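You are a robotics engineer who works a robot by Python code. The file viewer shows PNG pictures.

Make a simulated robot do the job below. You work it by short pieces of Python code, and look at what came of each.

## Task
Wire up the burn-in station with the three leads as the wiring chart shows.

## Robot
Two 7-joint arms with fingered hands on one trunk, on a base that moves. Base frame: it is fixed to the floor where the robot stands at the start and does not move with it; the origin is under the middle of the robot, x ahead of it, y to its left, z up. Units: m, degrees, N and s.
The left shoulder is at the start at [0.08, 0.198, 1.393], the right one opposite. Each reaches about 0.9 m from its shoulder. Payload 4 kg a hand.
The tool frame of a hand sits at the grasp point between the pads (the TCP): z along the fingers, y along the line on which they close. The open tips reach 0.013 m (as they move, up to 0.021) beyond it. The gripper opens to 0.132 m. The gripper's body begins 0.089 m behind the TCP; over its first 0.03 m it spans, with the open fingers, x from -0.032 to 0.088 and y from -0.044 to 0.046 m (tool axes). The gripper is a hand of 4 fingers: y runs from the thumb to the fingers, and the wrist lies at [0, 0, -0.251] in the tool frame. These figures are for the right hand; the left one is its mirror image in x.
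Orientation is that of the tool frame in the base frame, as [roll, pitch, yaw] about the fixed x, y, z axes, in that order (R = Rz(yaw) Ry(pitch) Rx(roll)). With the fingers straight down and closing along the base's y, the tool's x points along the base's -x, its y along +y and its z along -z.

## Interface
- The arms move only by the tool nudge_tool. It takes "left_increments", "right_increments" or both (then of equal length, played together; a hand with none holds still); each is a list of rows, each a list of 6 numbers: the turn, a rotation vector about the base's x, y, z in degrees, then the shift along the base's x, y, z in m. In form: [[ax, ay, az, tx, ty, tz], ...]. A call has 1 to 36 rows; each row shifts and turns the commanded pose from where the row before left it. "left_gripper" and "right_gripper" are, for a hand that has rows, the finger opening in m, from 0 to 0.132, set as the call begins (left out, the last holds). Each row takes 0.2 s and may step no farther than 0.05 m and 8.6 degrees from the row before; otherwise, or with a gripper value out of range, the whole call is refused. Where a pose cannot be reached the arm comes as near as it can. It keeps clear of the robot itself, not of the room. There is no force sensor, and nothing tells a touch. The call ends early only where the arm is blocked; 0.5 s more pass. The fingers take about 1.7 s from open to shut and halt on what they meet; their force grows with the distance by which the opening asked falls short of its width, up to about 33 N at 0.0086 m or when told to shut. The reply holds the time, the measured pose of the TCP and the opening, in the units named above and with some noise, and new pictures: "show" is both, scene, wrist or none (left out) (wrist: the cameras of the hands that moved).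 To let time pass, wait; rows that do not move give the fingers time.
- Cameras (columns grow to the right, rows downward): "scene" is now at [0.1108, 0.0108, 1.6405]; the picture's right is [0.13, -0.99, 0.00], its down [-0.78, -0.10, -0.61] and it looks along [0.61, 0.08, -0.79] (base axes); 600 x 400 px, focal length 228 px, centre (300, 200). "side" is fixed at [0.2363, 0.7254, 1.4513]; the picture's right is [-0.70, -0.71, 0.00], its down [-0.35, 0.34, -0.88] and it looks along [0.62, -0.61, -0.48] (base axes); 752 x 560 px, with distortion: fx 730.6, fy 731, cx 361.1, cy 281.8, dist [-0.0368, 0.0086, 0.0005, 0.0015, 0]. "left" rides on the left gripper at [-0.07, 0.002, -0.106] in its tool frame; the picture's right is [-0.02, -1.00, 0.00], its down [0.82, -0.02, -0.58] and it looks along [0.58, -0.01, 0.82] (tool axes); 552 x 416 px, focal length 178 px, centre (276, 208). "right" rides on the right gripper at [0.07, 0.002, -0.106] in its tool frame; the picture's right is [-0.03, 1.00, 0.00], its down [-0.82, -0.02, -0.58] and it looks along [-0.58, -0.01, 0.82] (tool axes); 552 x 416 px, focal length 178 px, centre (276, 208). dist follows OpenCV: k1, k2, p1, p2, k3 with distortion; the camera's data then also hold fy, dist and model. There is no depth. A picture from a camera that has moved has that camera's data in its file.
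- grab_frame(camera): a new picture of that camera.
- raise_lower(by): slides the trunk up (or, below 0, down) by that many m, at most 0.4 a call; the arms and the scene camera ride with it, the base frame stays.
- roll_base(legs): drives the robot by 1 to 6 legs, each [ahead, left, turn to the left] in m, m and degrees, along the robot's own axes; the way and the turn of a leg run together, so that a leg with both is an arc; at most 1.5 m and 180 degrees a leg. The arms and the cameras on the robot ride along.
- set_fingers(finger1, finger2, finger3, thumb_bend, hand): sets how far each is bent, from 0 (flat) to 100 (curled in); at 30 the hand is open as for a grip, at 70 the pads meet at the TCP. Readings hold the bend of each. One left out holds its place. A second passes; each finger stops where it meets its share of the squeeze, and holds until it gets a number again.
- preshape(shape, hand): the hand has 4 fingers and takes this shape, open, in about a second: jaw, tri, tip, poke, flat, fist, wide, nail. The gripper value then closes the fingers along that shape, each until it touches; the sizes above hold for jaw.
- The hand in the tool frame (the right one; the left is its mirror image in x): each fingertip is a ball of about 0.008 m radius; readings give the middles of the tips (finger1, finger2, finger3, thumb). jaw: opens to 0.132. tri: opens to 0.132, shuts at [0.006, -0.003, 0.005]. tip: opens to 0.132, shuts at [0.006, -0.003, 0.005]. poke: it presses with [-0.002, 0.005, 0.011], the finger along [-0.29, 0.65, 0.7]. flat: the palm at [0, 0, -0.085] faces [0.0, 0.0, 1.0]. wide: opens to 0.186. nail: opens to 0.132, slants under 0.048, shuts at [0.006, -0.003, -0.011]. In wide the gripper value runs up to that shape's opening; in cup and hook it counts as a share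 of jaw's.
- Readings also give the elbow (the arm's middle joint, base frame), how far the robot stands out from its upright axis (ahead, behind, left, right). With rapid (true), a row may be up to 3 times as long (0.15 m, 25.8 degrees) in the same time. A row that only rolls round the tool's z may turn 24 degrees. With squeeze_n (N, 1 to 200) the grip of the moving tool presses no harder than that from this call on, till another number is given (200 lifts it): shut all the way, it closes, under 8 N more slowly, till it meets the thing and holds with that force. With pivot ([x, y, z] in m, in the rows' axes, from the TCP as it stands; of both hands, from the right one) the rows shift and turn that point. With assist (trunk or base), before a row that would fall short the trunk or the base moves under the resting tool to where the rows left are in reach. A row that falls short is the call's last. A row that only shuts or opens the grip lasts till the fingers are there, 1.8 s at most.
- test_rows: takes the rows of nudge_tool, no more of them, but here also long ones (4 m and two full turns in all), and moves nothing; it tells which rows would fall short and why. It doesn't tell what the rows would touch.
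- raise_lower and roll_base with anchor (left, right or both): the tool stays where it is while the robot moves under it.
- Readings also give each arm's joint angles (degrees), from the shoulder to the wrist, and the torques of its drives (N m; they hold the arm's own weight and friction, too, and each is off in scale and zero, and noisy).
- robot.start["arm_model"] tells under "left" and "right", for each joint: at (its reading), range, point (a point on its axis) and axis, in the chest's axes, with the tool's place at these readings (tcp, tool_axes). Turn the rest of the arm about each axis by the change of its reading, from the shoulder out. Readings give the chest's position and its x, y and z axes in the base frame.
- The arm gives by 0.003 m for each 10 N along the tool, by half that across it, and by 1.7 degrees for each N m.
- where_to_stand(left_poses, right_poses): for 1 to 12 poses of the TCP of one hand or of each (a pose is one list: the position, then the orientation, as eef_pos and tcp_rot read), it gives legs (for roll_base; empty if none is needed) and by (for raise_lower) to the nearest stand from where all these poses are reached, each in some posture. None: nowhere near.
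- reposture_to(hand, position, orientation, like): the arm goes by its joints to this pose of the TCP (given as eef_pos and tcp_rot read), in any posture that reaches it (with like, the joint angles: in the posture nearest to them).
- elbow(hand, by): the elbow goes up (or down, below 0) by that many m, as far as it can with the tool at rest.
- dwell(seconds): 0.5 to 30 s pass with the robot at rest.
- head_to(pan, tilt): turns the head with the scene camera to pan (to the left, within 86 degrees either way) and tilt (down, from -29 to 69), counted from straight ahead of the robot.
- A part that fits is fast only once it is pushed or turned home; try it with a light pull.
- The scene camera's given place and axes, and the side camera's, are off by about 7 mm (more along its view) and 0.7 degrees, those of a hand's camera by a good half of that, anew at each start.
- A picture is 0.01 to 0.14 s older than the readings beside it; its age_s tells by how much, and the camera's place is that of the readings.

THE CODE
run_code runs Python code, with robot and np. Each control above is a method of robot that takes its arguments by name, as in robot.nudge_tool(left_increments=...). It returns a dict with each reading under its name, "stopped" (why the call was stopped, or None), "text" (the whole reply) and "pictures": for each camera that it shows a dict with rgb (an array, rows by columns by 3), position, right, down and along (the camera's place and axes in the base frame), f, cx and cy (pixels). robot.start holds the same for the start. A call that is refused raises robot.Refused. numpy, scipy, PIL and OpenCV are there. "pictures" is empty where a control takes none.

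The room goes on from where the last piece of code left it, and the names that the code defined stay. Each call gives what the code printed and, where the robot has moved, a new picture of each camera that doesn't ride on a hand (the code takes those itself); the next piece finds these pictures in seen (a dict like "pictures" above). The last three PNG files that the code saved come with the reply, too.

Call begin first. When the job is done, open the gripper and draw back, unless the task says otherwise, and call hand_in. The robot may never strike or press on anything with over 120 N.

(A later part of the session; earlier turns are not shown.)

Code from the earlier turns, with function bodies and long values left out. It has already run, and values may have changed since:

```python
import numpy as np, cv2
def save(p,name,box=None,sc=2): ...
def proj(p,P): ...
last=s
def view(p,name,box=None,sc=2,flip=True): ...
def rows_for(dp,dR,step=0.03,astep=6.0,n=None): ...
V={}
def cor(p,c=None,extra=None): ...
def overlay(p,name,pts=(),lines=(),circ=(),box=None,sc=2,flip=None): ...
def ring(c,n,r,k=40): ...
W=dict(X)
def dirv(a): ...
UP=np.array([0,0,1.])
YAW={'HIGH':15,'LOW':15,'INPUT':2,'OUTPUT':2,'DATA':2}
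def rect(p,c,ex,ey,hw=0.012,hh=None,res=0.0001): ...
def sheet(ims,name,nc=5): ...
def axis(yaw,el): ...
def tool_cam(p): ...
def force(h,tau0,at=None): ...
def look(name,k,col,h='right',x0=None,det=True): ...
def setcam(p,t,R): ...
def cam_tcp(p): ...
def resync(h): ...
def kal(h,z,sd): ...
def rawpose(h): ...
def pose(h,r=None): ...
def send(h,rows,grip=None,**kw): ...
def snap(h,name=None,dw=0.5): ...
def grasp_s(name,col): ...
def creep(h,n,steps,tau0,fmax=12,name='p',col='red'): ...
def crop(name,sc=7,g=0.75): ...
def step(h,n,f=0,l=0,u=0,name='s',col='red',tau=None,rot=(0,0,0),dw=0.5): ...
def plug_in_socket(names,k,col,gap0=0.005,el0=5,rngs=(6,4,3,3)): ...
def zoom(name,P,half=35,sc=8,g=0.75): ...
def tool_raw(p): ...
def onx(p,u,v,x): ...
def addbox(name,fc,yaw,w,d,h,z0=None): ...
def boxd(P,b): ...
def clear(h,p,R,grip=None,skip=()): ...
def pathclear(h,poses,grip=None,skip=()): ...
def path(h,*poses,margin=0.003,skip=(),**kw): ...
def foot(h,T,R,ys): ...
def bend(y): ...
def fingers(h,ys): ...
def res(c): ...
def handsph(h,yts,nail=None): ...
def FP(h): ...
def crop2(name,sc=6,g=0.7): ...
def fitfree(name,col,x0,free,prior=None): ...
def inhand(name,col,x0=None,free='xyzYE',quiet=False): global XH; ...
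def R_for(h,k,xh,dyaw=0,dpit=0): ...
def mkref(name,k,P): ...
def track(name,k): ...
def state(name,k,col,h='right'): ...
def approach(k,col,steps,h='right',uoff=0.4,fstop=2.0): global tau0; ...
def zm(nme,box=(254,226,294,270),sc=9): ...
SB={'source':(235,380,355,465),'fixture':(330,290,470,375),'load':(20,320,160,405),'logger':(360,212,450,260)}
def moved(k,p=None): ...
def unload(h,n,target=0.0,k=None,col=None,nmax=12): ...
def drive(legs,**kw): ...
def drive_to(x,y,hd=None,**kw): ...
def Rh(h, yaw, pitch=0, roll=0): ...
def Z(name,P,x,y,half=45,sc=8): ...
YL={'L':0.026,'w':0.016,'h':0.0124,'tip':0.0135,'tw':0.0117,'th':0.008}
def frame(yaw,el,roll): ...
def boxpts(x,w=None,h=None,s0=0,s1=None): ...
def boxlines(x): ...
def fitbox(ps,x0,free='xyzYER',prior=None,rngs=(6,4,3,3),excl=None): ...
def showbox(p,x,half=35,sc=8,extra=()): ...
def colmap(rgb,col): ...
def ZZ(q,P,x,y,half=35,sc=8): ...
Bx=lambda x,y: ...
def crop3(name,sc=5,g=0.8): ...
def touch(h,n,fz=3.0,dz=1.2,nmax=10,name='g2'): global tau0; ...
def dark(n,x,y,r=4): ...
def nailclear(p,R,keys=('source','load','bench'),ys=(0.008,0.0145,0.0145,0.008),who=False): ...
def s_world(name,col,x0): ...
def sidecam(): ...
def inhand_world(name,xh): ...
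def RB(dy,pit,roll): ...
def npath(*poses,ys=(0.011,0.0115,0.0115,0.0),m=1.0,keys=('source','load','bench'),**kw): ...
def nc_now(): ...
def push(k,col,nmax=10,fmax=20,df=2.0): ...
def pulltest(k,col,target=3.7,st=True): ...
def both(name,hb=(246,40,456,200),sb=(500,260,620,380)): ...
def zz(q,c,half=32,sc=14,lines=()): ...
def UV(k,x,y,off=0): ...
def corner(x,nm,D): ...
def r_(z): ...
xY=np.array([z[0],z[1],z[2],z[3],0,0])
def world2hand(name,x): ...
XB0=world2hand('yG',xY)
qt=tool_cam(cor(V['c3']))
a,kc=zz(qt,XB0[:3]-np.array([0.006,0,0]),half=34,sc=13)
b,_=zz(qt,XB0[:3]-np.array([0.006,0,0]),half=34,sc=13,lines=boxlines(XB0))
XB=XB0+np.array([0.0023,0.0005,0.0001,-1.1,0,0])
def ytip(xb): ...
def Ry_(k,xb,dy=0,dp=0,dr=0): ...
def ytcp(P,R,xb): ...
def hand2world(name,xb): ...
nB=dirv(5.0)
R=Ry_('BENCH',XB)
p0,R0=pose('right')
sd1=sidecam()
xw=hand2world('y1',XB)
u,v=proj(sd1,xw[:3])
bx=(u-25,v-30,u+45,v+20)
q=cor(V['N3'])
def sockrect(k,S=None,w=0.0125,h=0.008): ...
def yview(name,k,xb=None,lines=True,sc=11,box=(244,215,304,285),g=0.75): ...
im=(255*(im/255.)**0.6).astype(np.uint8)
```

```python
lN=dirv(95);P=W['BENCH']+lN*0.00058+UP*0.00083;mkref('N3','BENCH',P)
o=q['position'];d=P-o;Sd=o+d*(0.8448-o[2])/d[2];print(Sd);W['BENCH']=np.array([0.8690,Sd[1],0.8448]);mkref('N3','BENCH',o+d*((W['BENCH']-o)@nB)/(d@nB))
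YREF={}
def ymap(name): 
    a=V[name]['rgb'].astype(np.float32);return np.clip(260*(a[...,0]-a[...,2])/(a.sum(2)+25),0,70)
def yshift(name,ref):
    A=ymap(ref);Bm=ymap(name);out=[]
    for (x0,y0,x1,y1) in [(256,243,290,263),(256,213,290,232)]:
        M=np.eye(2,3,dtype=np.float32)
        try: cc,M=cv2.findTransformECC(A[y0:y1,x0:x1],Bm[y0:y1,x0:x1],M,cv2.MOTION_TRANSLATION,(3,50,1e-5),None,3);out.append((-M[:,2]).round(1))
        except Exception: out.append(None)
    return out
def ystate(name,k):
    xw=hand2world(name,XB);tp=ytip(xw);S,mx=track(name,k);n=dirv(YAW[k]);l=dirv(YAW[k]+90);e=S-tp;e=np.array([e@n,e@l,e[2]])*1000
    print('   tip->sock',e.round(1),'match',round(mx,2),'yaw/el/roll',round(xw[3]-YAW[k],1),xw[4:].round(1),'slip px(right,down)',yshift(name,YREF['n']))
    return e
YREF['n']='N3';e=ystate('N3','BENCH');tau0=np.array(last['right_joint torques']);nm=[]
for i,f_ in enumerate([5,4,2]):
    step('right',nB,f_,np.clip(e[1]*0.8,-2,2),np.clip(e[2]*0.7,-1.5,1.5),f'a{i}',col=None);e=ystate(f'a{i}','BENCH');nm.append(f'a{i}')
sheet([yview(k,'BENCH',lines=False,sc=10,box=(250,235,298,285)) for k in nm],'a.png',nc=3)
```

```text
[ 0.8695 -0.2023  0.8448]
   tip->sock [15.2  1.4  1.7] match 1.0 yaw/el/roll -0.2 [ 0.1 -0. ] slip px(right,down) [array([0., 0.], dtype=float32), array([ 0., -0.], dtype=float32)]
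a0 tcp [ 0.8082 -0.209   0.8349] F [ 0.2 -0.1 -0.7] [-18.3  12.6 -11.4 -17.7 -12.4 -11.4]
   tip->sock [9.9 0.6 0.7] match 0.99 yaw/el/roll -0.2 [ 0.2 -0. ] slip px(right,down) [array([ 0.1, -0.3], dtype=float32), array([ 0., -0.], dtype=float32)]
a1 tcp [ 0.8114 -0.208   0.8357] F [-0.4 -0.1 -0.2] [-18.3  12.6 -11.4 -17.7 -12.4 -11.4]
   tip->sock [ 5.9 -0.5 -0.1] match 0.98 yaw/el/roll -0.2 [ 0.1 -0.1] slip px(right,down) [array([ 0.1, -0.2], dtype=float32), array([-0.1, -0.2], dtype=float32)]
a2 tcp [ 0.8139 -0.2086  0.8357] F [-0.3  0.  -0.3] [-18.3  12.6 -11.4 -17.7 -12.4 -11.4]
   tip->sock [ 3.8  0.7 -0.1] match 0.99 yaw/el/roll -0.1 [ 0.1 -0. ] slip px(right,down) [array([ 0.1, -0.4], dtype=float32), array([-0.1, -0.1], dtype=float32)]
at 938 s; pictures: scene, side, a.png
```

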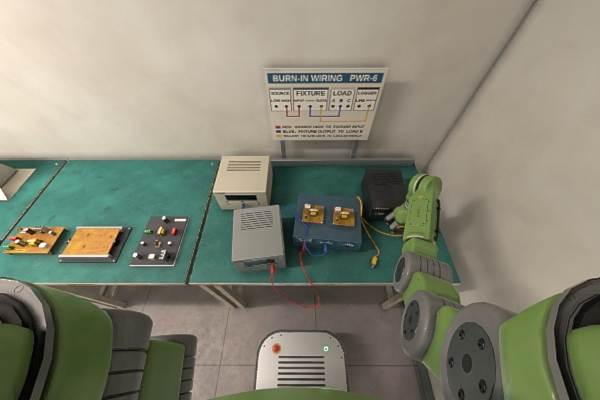

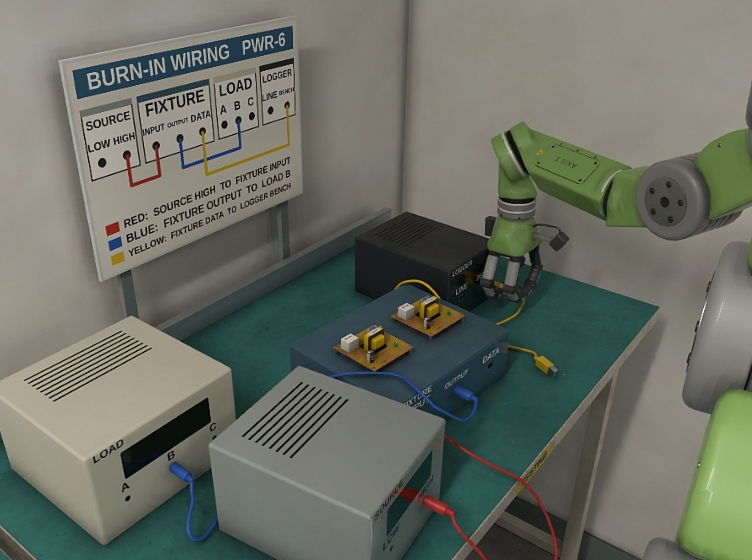

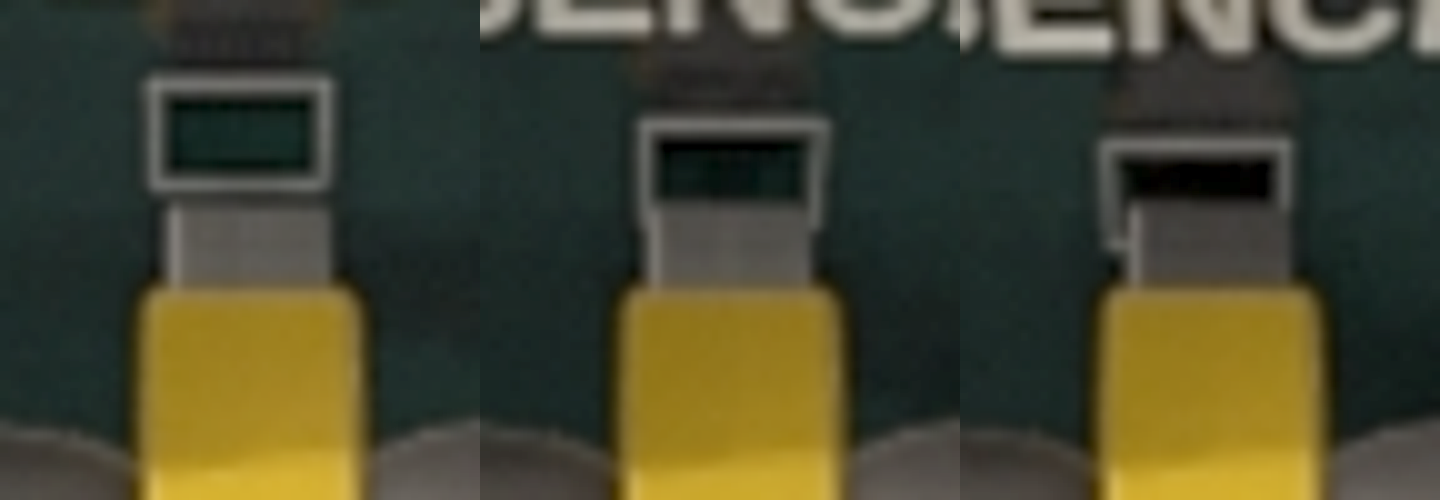

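```python
def yapproach(k,steps,loff=0.3,uoff=0.0,fstop=2.5,e=None):
    n=dirv(YAW[k]);nm=[]
    if e is None: snap('right','a_');e=ystate('a_',k)
    for i,f_ in enumerate(steps):
        el_=e[1]+loff;eu=e[2]+uoff
        Fl=step('right',n,f_,np.clip(el_*0.55,-1.5,1.5) if abs(el_)>0.15 else 0,np.clip(eu*0.5,-1,1) if abs(eu)>0.4 else 0,f'a{i}',col=None);e=ystate(f'a{i}',k);nm.append(f'a{i}')
        if np.linalg.norm(Fl)>fstop: break
    return nm,e
nm,e=yapproach('BENCH',[1.0,1.0,1.0,1.2,1.2,1.2],e=e)
sheet([yview(k,'BENCH',lines=False,sc=10,box=(250,235,298,285)) for k in nm],'a.png',nc=3)
```

```text
a0 tcp [ 0.8145 -0.2078  0.8361] F [-0.2  0.1 -0.2] [-18.3  12.6 -11.4 -17.7 -12.4 -11.4]
   tip->sock [ 3.7 -0.3 -0.5] match 0.99 yaw/el/roll -0.1 [ 0.1 -0.1] slip px(right,down) [array([ 0.1, -0.4], dtype=float32), array([-0.1, -0.3], dtype=float32)]
a1 tcp [ 0.8152 -0.2073  0.836 ] F [-0.3 -0.  -0.5] [-18.3  12.6 -11.4 -17.7 -12.4 -11.4]
   tip->sock [ 2.  -0.8 -0.4] match 0.99 yaw/el/roll -0.2 [ 0.1 -0. ] slip px(right,down) [array([ 0.2, -0.4], dtype=float32), array([-0.2, -0.6], dtype=float32)]
a2 tcp [ 0.8163 -0.2073  0.8356] F [-0.5  0.  -0.1] [-18.3  12.6 -11.4 -17.7 -12.4 -11.4]
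   tip->sock [ 1.2 -0.   0. ] match 0.98 yaw/el/roll -0.1 [ 0.1 -0. ] slip px(right,down) [array([ 0.1, -0.7], dtype=float32), array([-0.2, -0.6], dtype=float32)]
a3 tcp [ 0.8174 -0.2075  0.8357] F [-0.1  0.2 -0.6] [-18.3  12.6 -11.4 -17.7 -12.4 -11.4]
   tip->sock [ 0.1  0.  -0.1] match 0.98 yaw/el/roll -0.2 [ 0.1 -0.1] slip px(right,down) [array([ 0.1, -0.6], dtype=float32), array([-0.2, -0.4], dtype=float32)]
a4 tcp [ 0.8185 -0.2071  0.8355] F [-0.3 -0.4 -0.5] [-18.3  12.6 -11.4 -17.7 -12.4 -11.4]
   tip->sock [-1.  -0.9  0.1] match 0.98 yaw/el/roll -0.3 [ 0.2 -0. ] slip px(right,down) [array([ 0.2, -0.6], dtype=float32), array([-0.2, -0.6], dtype=float32)]
a5 tcp [ 0.8192 -0.207   0.8354] F [-0.9  0.  -0.4] [-18.3  12.6 -11.4 -17.7 -12.4 -11.4]
   tip->sock [-2.2 -0.4  0.1] match 0.99 yaw/el/roll -0.1 [ 0.2 -0. ] slip px(right,down) [array([ 0.1, -0.8], dtype=float32), array([-0.1, -0.2], dtype=float32)]
at 945 s; pictures: scene, side, a.png
```

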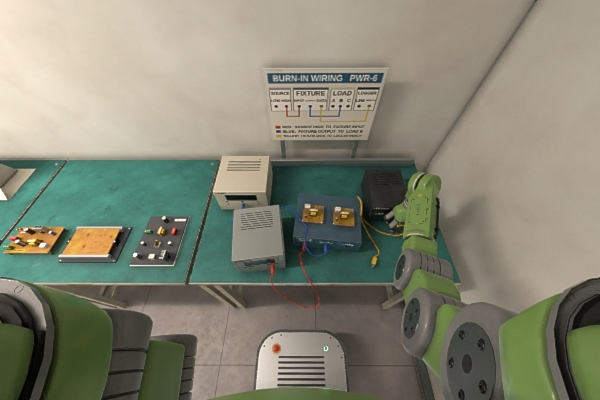

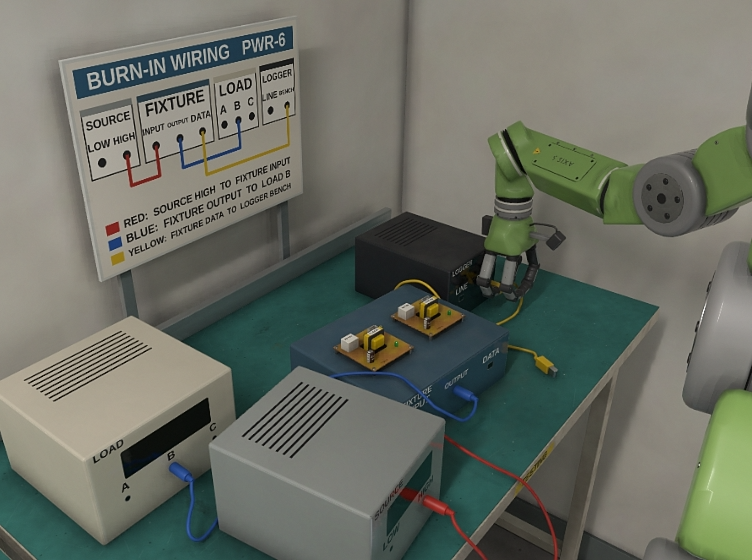

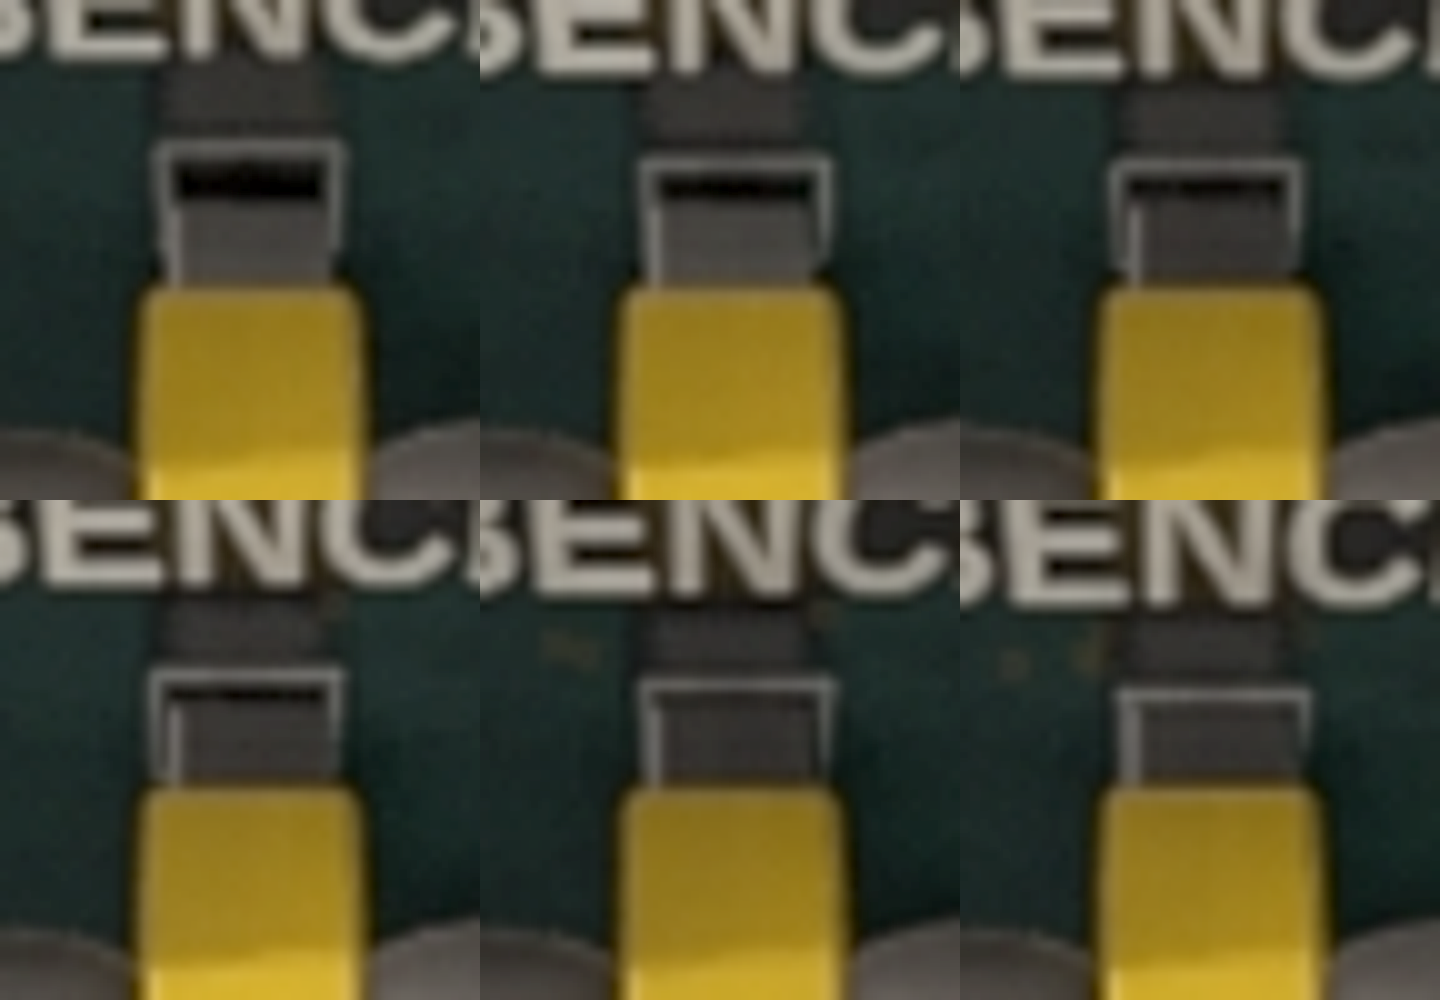

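```python
nm=[]
for i in range(8):
    Fl=step('right',nB,1.5,0,0.1,f'a{i}',col=None);e=ystate(f'a{i}','BENCH');nm.append(f'a{i}')
    if np.linalg.norm(Fl)>7: break
sheet([yview(k,'BENCH',lines=False,sc=7,box=(246,205,302,285)) for k in nm],'a.png',nc=4)
```

```text
a0 tcp [ 0.8208 -0.2075  0.8355] F [-3.1  0.4 -0.4] [-18.3  12.6 -11.4 -17.7 -12.4 -11.4]
   tip->sock [-3.5  0.1  0.2] match 0.98 yaw/el/roll -0.2 [ 0.1 -0. ] slip px(right,down) [array([ 0. , -0.8], dtype=float32), array([-0.2, -0.1], dtype=float32)]
a1 tcp [ 0.8222 -0.2072  0.8357] F [-3.5  0.4 -0.7] [-18.3  12.6 -11.4 -17.7 -12.4 -11.4]
   tip->sock [-5.4  0.2 -0.1] match 0.98 yaw/el/roll -0.1 [ 0.1 -0. ] slip px(right,down) [array([-0.2, -0.5], dtype=float32), array([-0.3,  0.1], dtype=float32)]
a2 tcp [ 0.8231 -0.2075  0.8361] F [-4.1  0.7 -0.7] [-18.3  12.6 -11.4 -17.7 -12.4 -11.4]
   tip->sock [-5.8  0.3 -0.5] match 0.98 yaw/el/roll -0.1 [ 0.1 -0. ] slip px(right,down) [array([-0.2, -0.5], dtype=float32), array([-0.4,  0. ], dtype=float32)]
a3 tcp [ 0.8247 -0.2074  0.8358] F [-6.9  0.1  0.4] [-18.3  12.6 -11.4 -17.7 -12.4 -11.4]
   tip->sock [-6.4  0.3 -0.2] match 0.98 yaw/el/roll -0.2 [ 0.1 -0.1] slip px(right,down) [array([-0. , -0.7], dtype=float32), array([-0.2,  0.3], dtype=float32)]
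a4 tcp [ 0.8255 -0.2075  0.8354] F [-8.6  0.1  0.5] [-18.3  12.6 -11.4 -17.7 -12.4 -11.4]
   tip->sock [-7.1  0.3  0.3] match 0.98 yaw/el/roll -0.1 [ 0.1 -0.1] slip px(right,down) [array([-0.2, -0.8], dtype=float32), array([-0.3,  0.4], dtype=float32)]
at 950 s; pictures: scene, side, a.png
```

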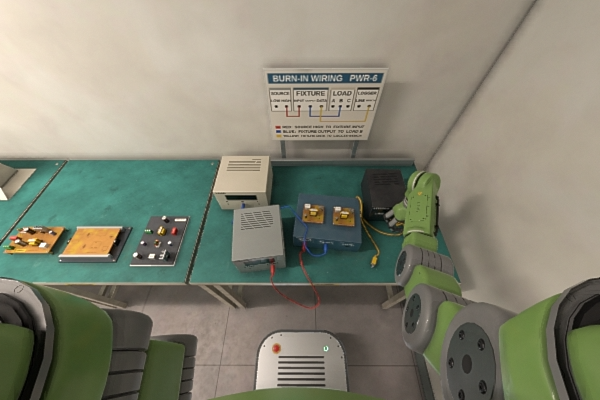

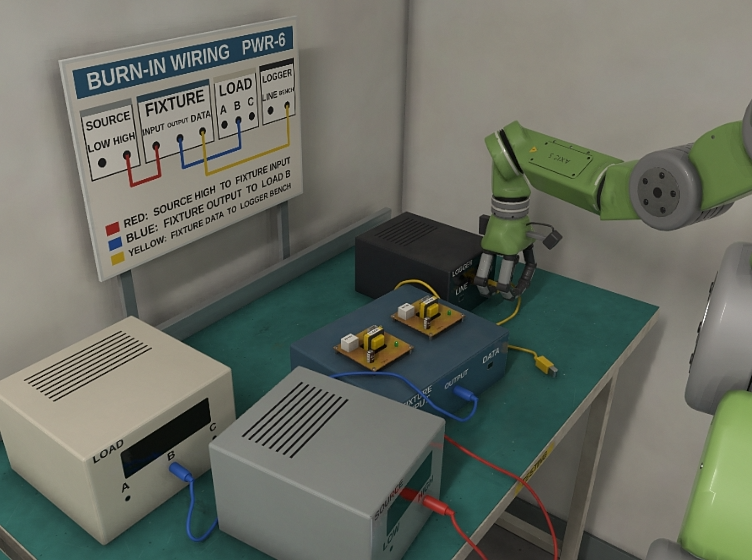

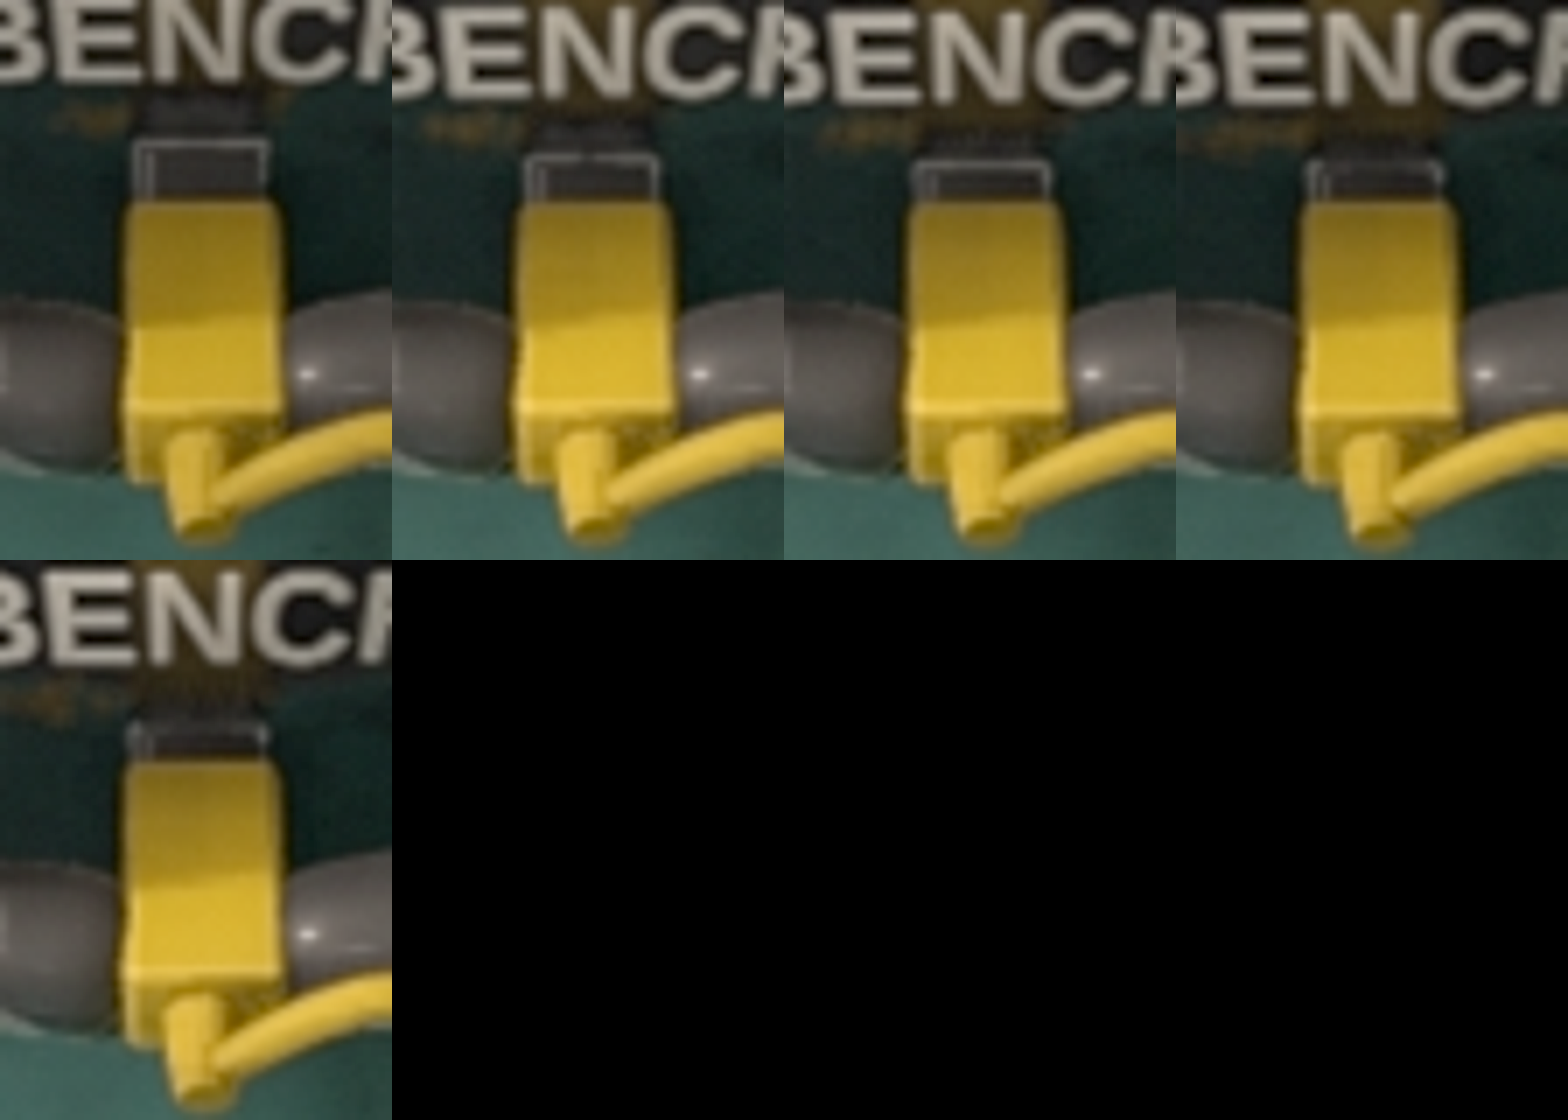

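```python
def ypush(k,nmax=10,fmax=19,df=2.0):
    n=dirv(YAW[k]);nm=[];e=np.zeros(3)
    for i in range(nmax):
        Fl=step('right',n,df,np.clip(e[1]*0.3,-0.3,0.3),0.15+np.clip(e[2]*0.4,-0.4,0.4),f'p{i}',col=None);e=ystate(f'p{i}',k);nm.append(f'p{i}')
        if abs(Fl[0])>fmax or np.linalg.norm(Fl[1:])>6: break
    return nm
nm=ypush('BENCH',10,19);print(nailclear(*pose('right'),('logger',)),moved('logger') if 'logger' in SB else SB.keys())
sheet([yview(k,'BENCH',lines=False,sc=7,box=(246,205,302,285)) for k in nm[-8:]],'a.png',nc=4)
```

```text
p0 tcp [ 0.8261 -0.2071  0.8353] F [-10.8  -1.   -0.1] [-18.3  12.6 -11.4 -17.7 -12.4 -11.4]
   tip->sock [-8.   0.1  0.3] match 0.97 yaw/el/roll -0.2 [ 0.1 -0. ] slip px(right,down) [array([ 0.1, -0.9], dtype=float32), array([-0.1,  0.5], dtype=float32)]
p1 tcp [ 0.8281 -0.2065  0.8355] F [-10.   -0.3  -0.2] [-18.3  12.6 -11.4 -17.7 -12.4 -11.4]
   tip->sock [-11.2  -0.1   0.2] match 0.97 yaw/el/roll -0.2 [0.1 0.1] slip px(right,down) [array([-0. ,  1.3], dtype=float32), array([-0.1,  0.9], dtype=float32)]
p2 tcp [ 0.8294 -0.2064  0.8352] F [-10.   -1.1  -0.5] [-18.3  12.6 -11.4 -17.7 -12.4 -11.4]
   tip->sock [-12.6  -0.4   0.5] match 0.97 yaw/el/roll -0.4 [0.1 0. ] slip px(right,down) [array([0.3, 0.9], dtype=float32), array([0.3, 0.9], dtype=float32)]
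p3 tcp [ 0.8313 -0.2061  0.8357] F [-13.5  -0.9  -0. ] [-18.3  12.6 -11.4 -17.7 -12.4 -11.4]
   tip->sock [-13.4  -0.4   0. ] match 0.97 yaw/el/roll -0.3 [0.  0.1] slip px(right,down) [array([0.2, 0.9], dtype=float32), array([0.2, 1. ], dtype=float32)]
p4 tcp [ 0.8327 -0.2064  0.8355] F [-16.4   0.4   0.9] [-18.3  12.6 -11.4 -17.7 -12.4 -11.4]
   tip->sock [-14.2  -0.2   0.2] match 0.95 yaw/el/roll -0.2 [0. 0.] slip px(right,down) [array([0., 1.], dtype=float32), array([0. , 1.6], dtype=float32)]
p5 tcp [ 0.8342 -0.2062  0.8356] F [-16.8  -0.7   1.1] [-18.3  12.6 -11.4 -17.7 -12.4 -11.4]
   tip->sock [-14.7  -0.2   0.1] match 0.92 yaw/el/roll -0.3 [0.1 0.1] slip px(right,down) [array([0.1, 0.7], dtype=float32), array([0.2, 1.8], dtype=float32)]
p6 tcp [ 0.8355 -0.2059  0.8358] F [-16.4  -2.6   0.9] [-18.3  12.6 -11.4 -18.2 -12.6 -10.2]
   tip->sock [-14.8  -0.5  -0.1] match 0.86 yaw/el/roll -0.4 [0.1 0.1] slip px(right,down) [array([0.4, 0.7], dtype=float32), array([0.4, 1.9], dtype=float32)]
p7 tcp [ 0.8376 -0.2059  0.8362] F [-15.9  -1.6  -1.1] [-18.3  12.6 -11.4 -18.2 -12.6 -10.2]
   tip->sock [-15.4  -0.4  -0.5] match 0.73 yaw/el/roll -0.3 [0.  0.1] slip px(right,down) [array([ 0.2, -4.5], dtype=float32), array([0.4, 2.5], dtype=float32)]
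p8 tcp [ 0.839  -0.2058  0.8363] F [-18.6  -1.    0.7] [-18.3  12.6 -11.4 -18.2 -12.6 -10.2]
   tip->sock [-15.5  -0.4  -0.6] match 0.65 yaw/el/roll -0.3 [0.  0.1] slip px(right,down) [array([ 0.2, -4.4], dtype=float32), array([0.4, 2.5], dtype=float32)]
p9 tcp [ 0.8402 -0.2056  0.836 ] F [-20.5  -1.6   1.9] [-18.3  12.6 -11.4 -18.2 -12.6 -10.2]
   tip->sock [-17.2  -0.4  -0.3] match 0.7 yaw/el/roll -0.4 [0.1 0. ] slip px(right,down) [array([ 0.3, -4.1], dtype=float32), array([0.9, 4. ], dtype=float32)]
{'logger': -3.7} (array([-2.06, -0.29], dtype=float32), 0.98)
at 960 s; pictures: scene, side, a.png
```

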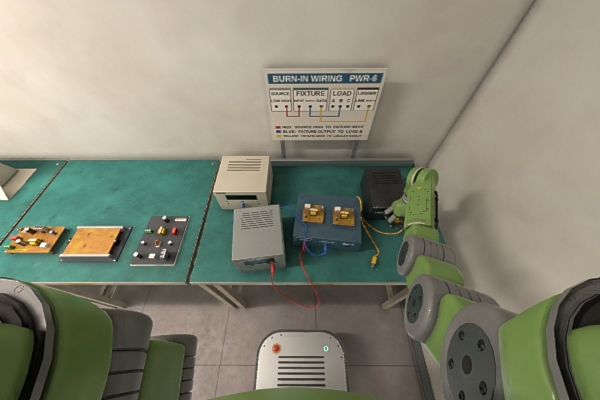

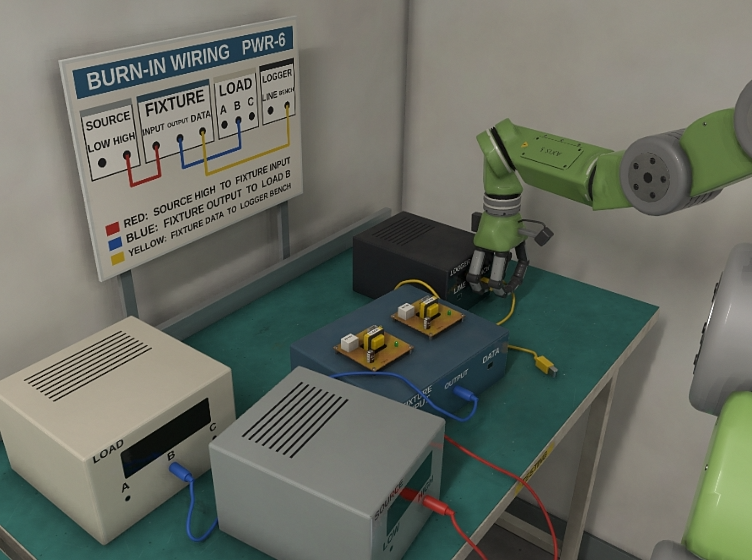

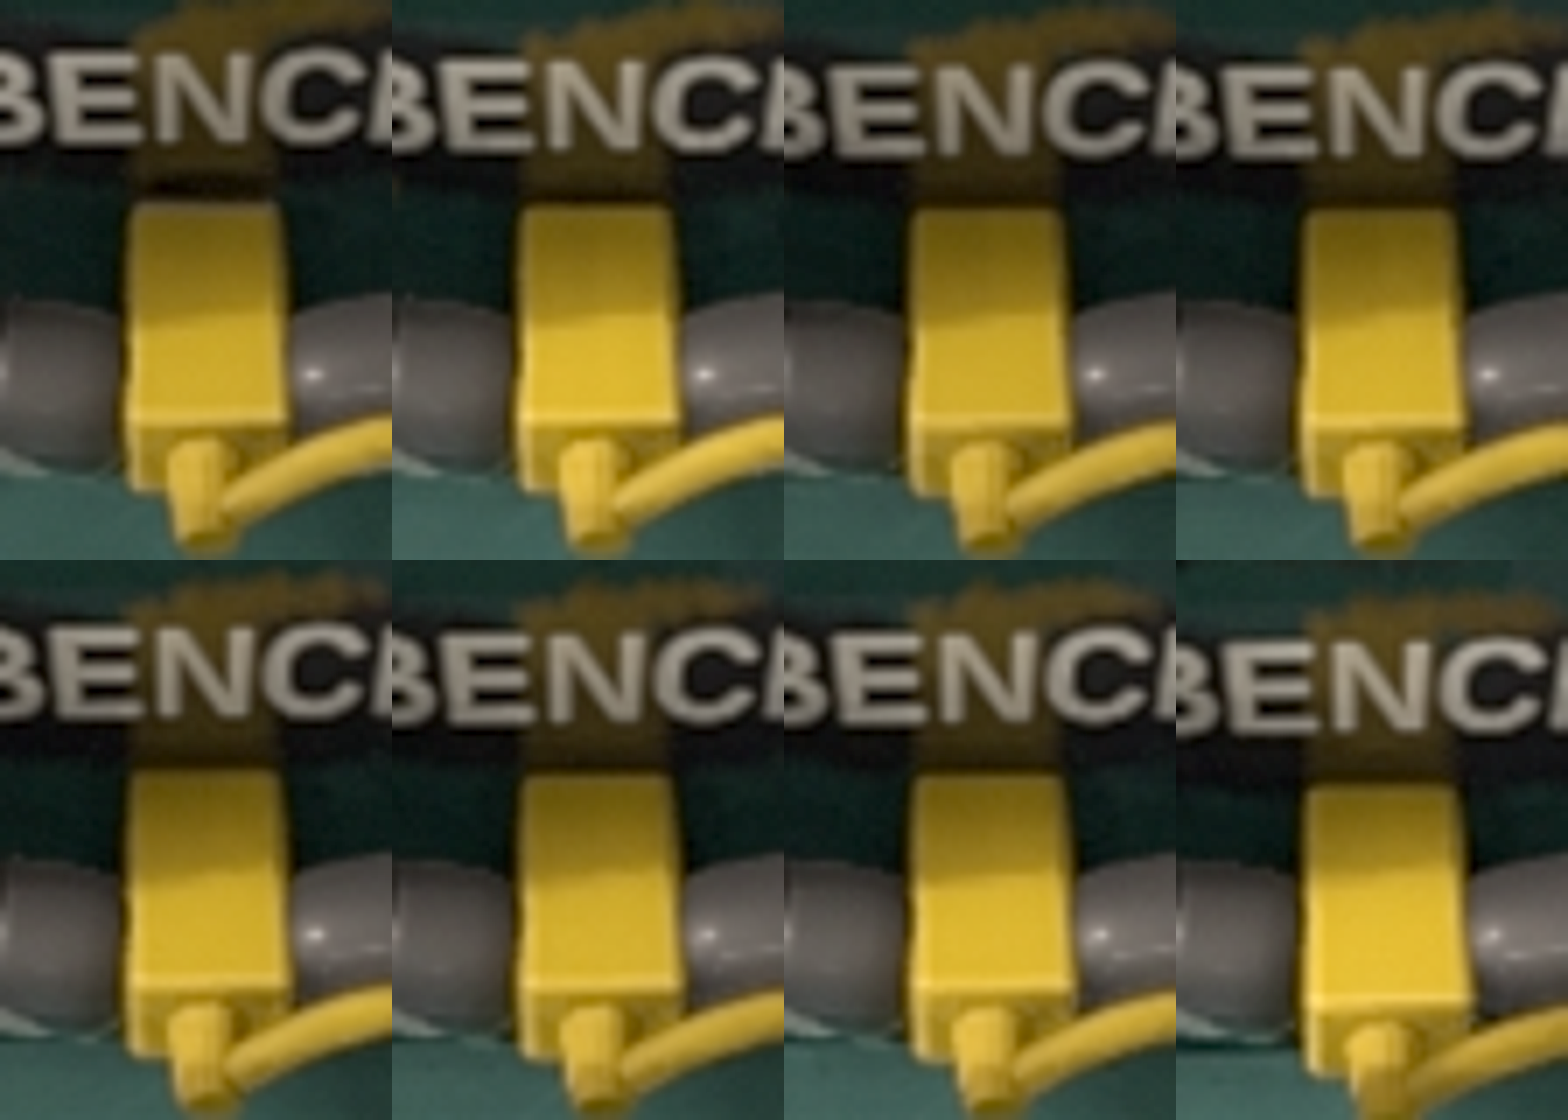

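```python
pulltest('BENCH',None,st=False)
print(yshift('ul','N3'));im1=yview('ul','BENCH',lines=False,sc=7,box=(246,205,302,285))
step('right',nB,3.0,0,0,'s',col=None)
send('right',[[0]*6]*7,grip=0.03);snap('right','o');print(force('right',tau0).round(1))
sheet([im1,yview('o','BENCH',lines=False,sc=7,box=(246,205,302,285))],'a.png',nc=2);view(V['o'],'b.png');print(moved('logger'))
```

```text
ul tcp [ 0.8382 -0.2057  0.8358] F [-14.3  -0.7  -0.2] [-18.3  12.6 -11.4 -18.2 -13.8 -10.8]
ul tcp [ 0.8371 -0.2059  0.8359] F [-8.6 -0.3 -1.6] [-18.3  12.6 -11.4 -18.  -12.3  -9.9]
ul tcp [ 0.8388 -0.2064  0.8361] F [ 2.5 -0.8 -2.4] [-18.3  12.6 -11.4 -18.  -12.3  -9.9]
ul tcp [ 0.8385 -0.2065  0.836 ] F [ 2.8  0.7 -1.2] [-18.3  12.6 -11.4 -17.7 -13.1 -11.1]
ul tcp [ 0.8382 -0.2065  0.836 ] F [ 2.7 -0.6 -0.8] [-18.3  12.6 -11.4 -17.7 -13.1 -11.1]
ul tcp [ 0.8375 -0.2067  0.8362] F [ 3.3 -0.5 -1.7] [-18.3  12.6 -11.4 -17.9 -12.1 -12.1]
ul tcp [ 0.837  -0.2066  0.8363] F [ 4.7 -0.8 -2.3] [-18.3  12.6 -11.4 -17.9 -12.1 -12.1]
[array([-0.1, -4.5], dtype=float32), array([0.5, 2.5], dtype=float32)]
s tcp [ 0.8388 -0.2064  0.8362] F [-2.1 -1.2 -0.7] [-18.3  12.6 -11.4 -17.9 -12.1 -12.1]
[-0.3  0.2 -1.2]
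(array([-2.06, -0.28], dtype=float32), 0.98)
at 971 s; pictures: scene, side, a.png, b.png
```

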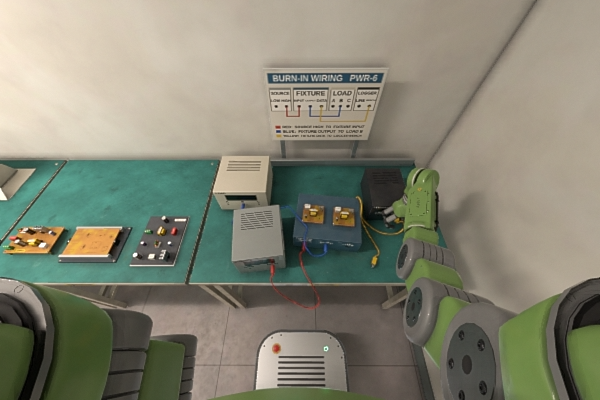

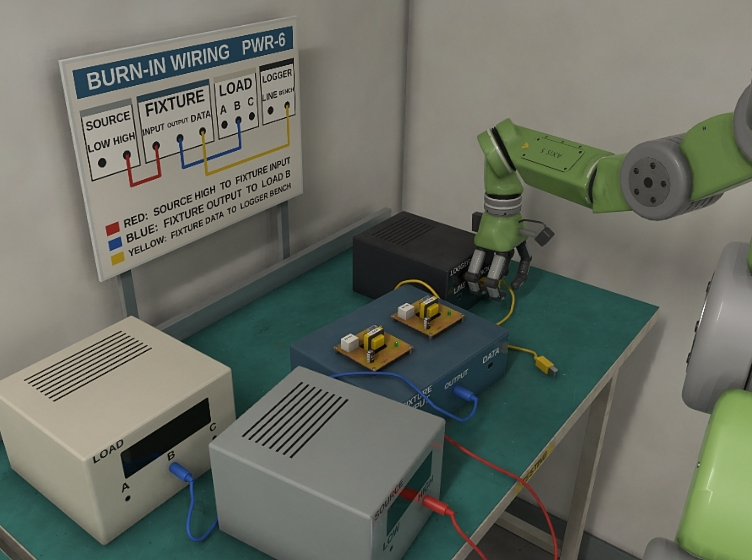

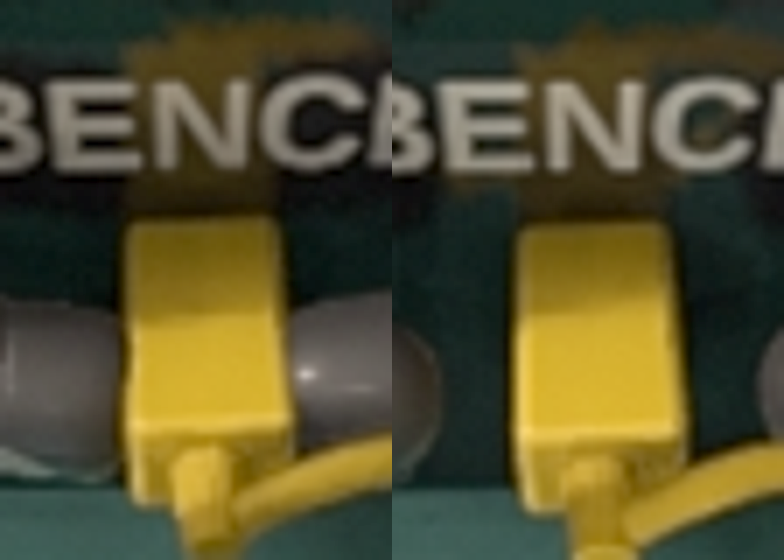

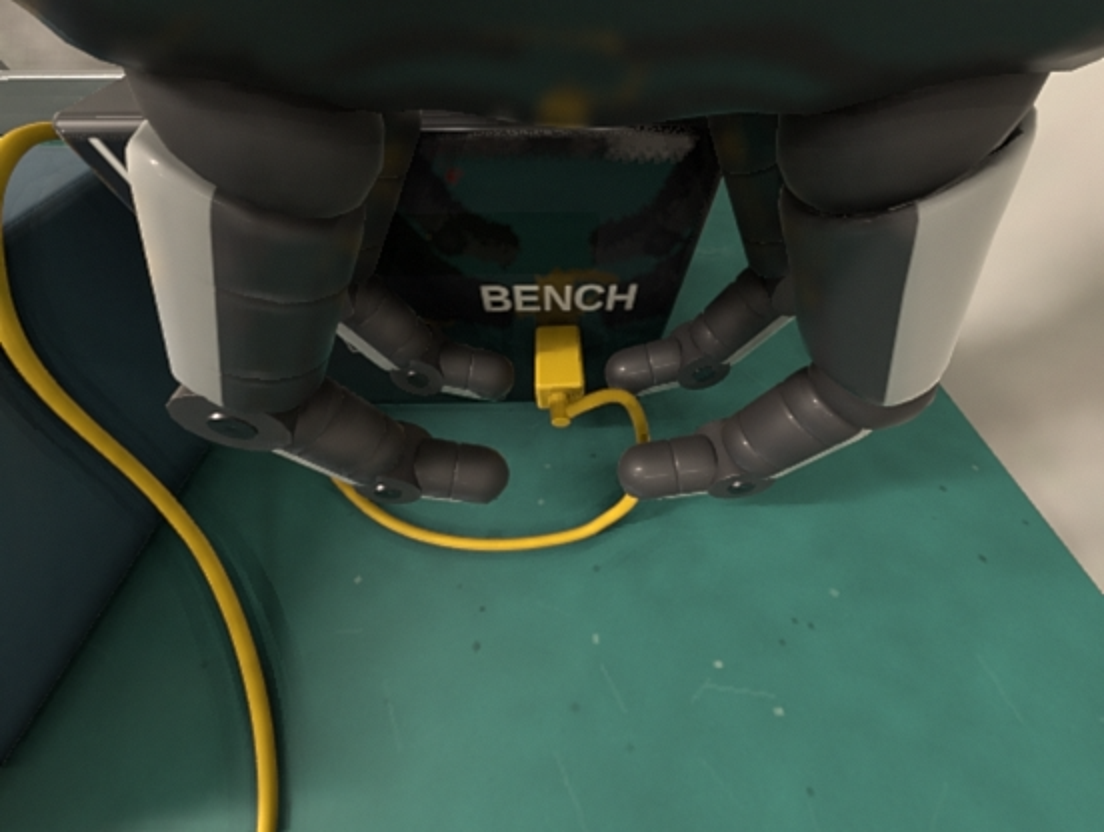

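```python
addbox('logger',(0.8705,-0.1675),6.0,0.152,0.2,0.114)
for i in range(3): step('right',nB,-0.7,0,6,f'r{i}',col=None)
t,R=pose('right');path('right',(t-nB*0.01+UP*0.03,R),step=0.005,margin=-0.003)
snap('right','Ns');view(V['Ns'],'a.png');view(V['r2'],'b.png',box=(176,140,376,290),sc=4)
```

```text
r0 tcp [ 0.8378 -0.2069  0.8432] F [-0.1  0.2 -1.1] [-17.9  23.2 -10.5 -18.4 -22.7 -11.3]
r1 tcp [ 0.8368 -0.2067  0.8489] F [-0.2  0.1 -1.3] [-17.9  23.2 -10.5 -18.4 -22.7 -11.3]
r2 tcp [ 0.8361 -0.2065  0.8552] F [-0.4  0.2 -1.3] [-17.9  23.2 -10.5 -18.4 -22.7 -11.3]
right at [ 0.8266 -0.2068  0.885 ] q [21.4, 20.3, 20.9, 55.2, 135.4, 124.0, 26.4] clear (0.0043, 'logger', np.float64(0.07))
at 978 s; pictures: scene, side, a.png, b.png
```

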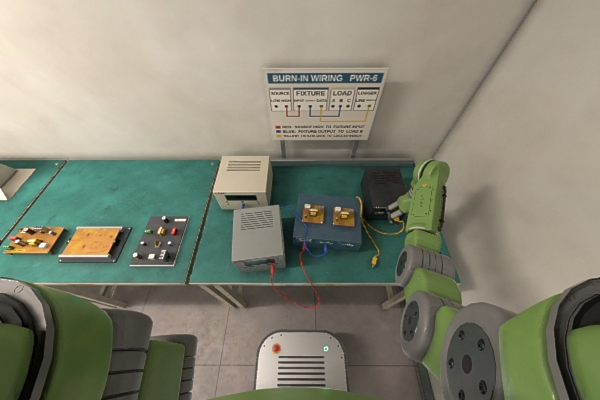

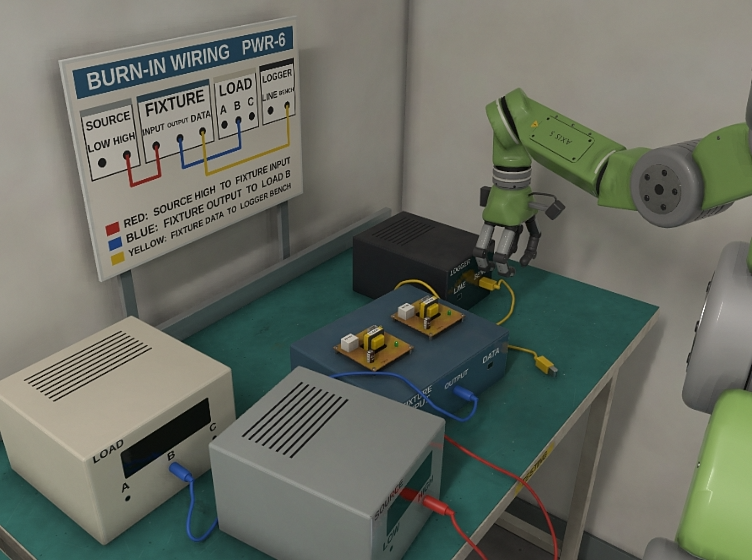

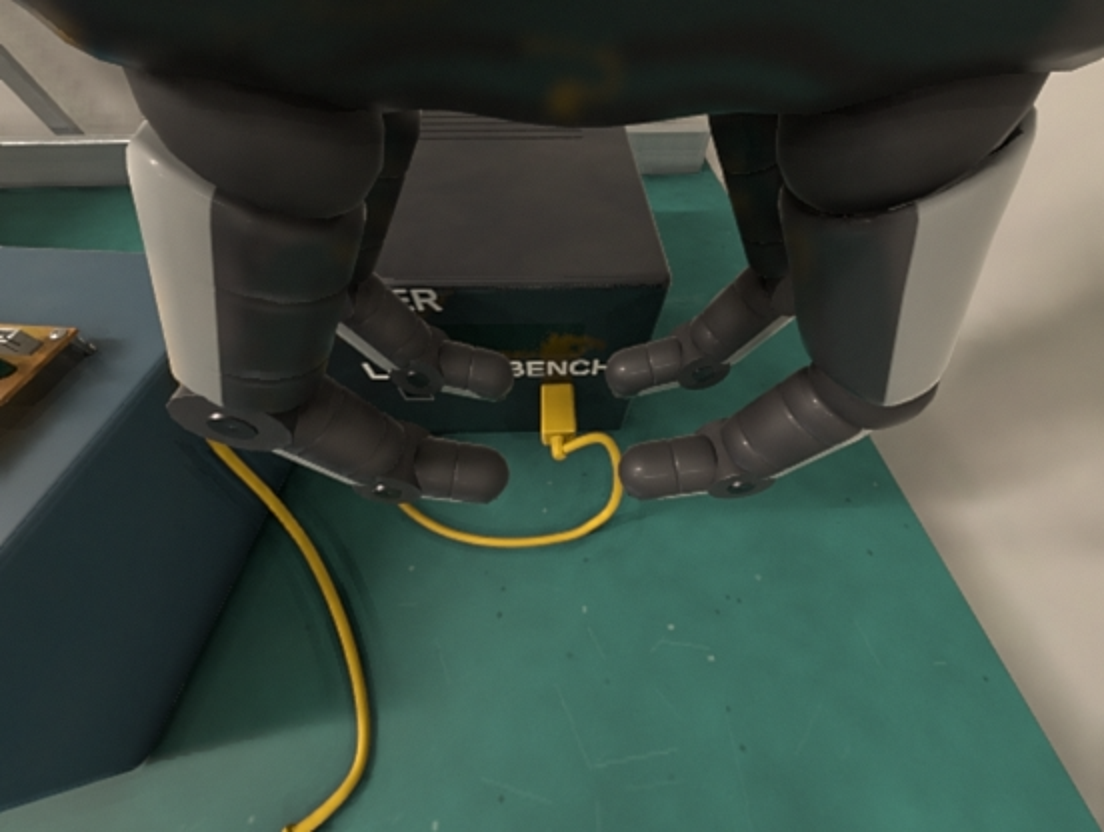

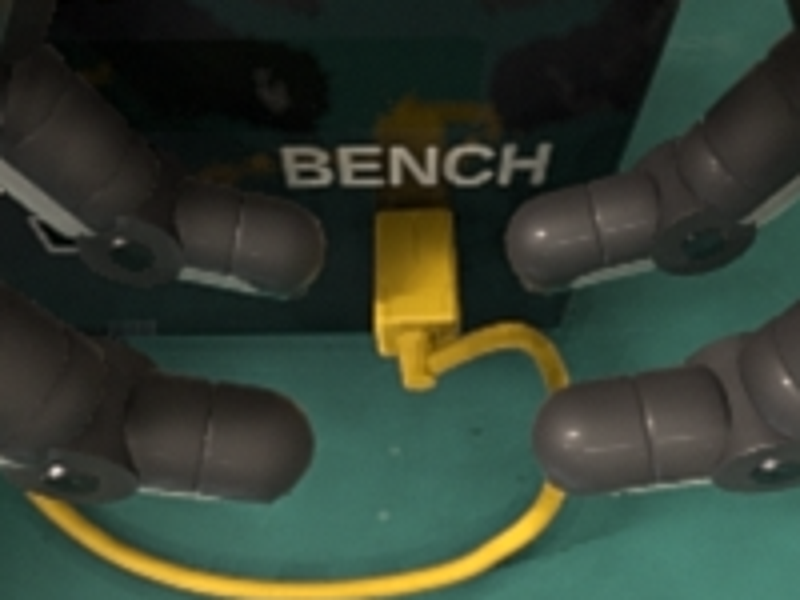

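```python
path('right',((0.79,-0.19,0.90),Rh('right',8,0)),((0.745,-0.155,0.86),Rh('right',15,0)),step=0.012,grip=0.034)
snap('right','F1',1.0);view(V['F1'],'a.png')
```

```text
right at [ 0.7449 -0.1546  0.8597] q [18.0, -3.6, 27.9, 75.8, 136.2, 124.9, 20.7] clear (0.019, 'logger', np.float64(0.07))
at 982 s; pictures: scene, side, a.png
```

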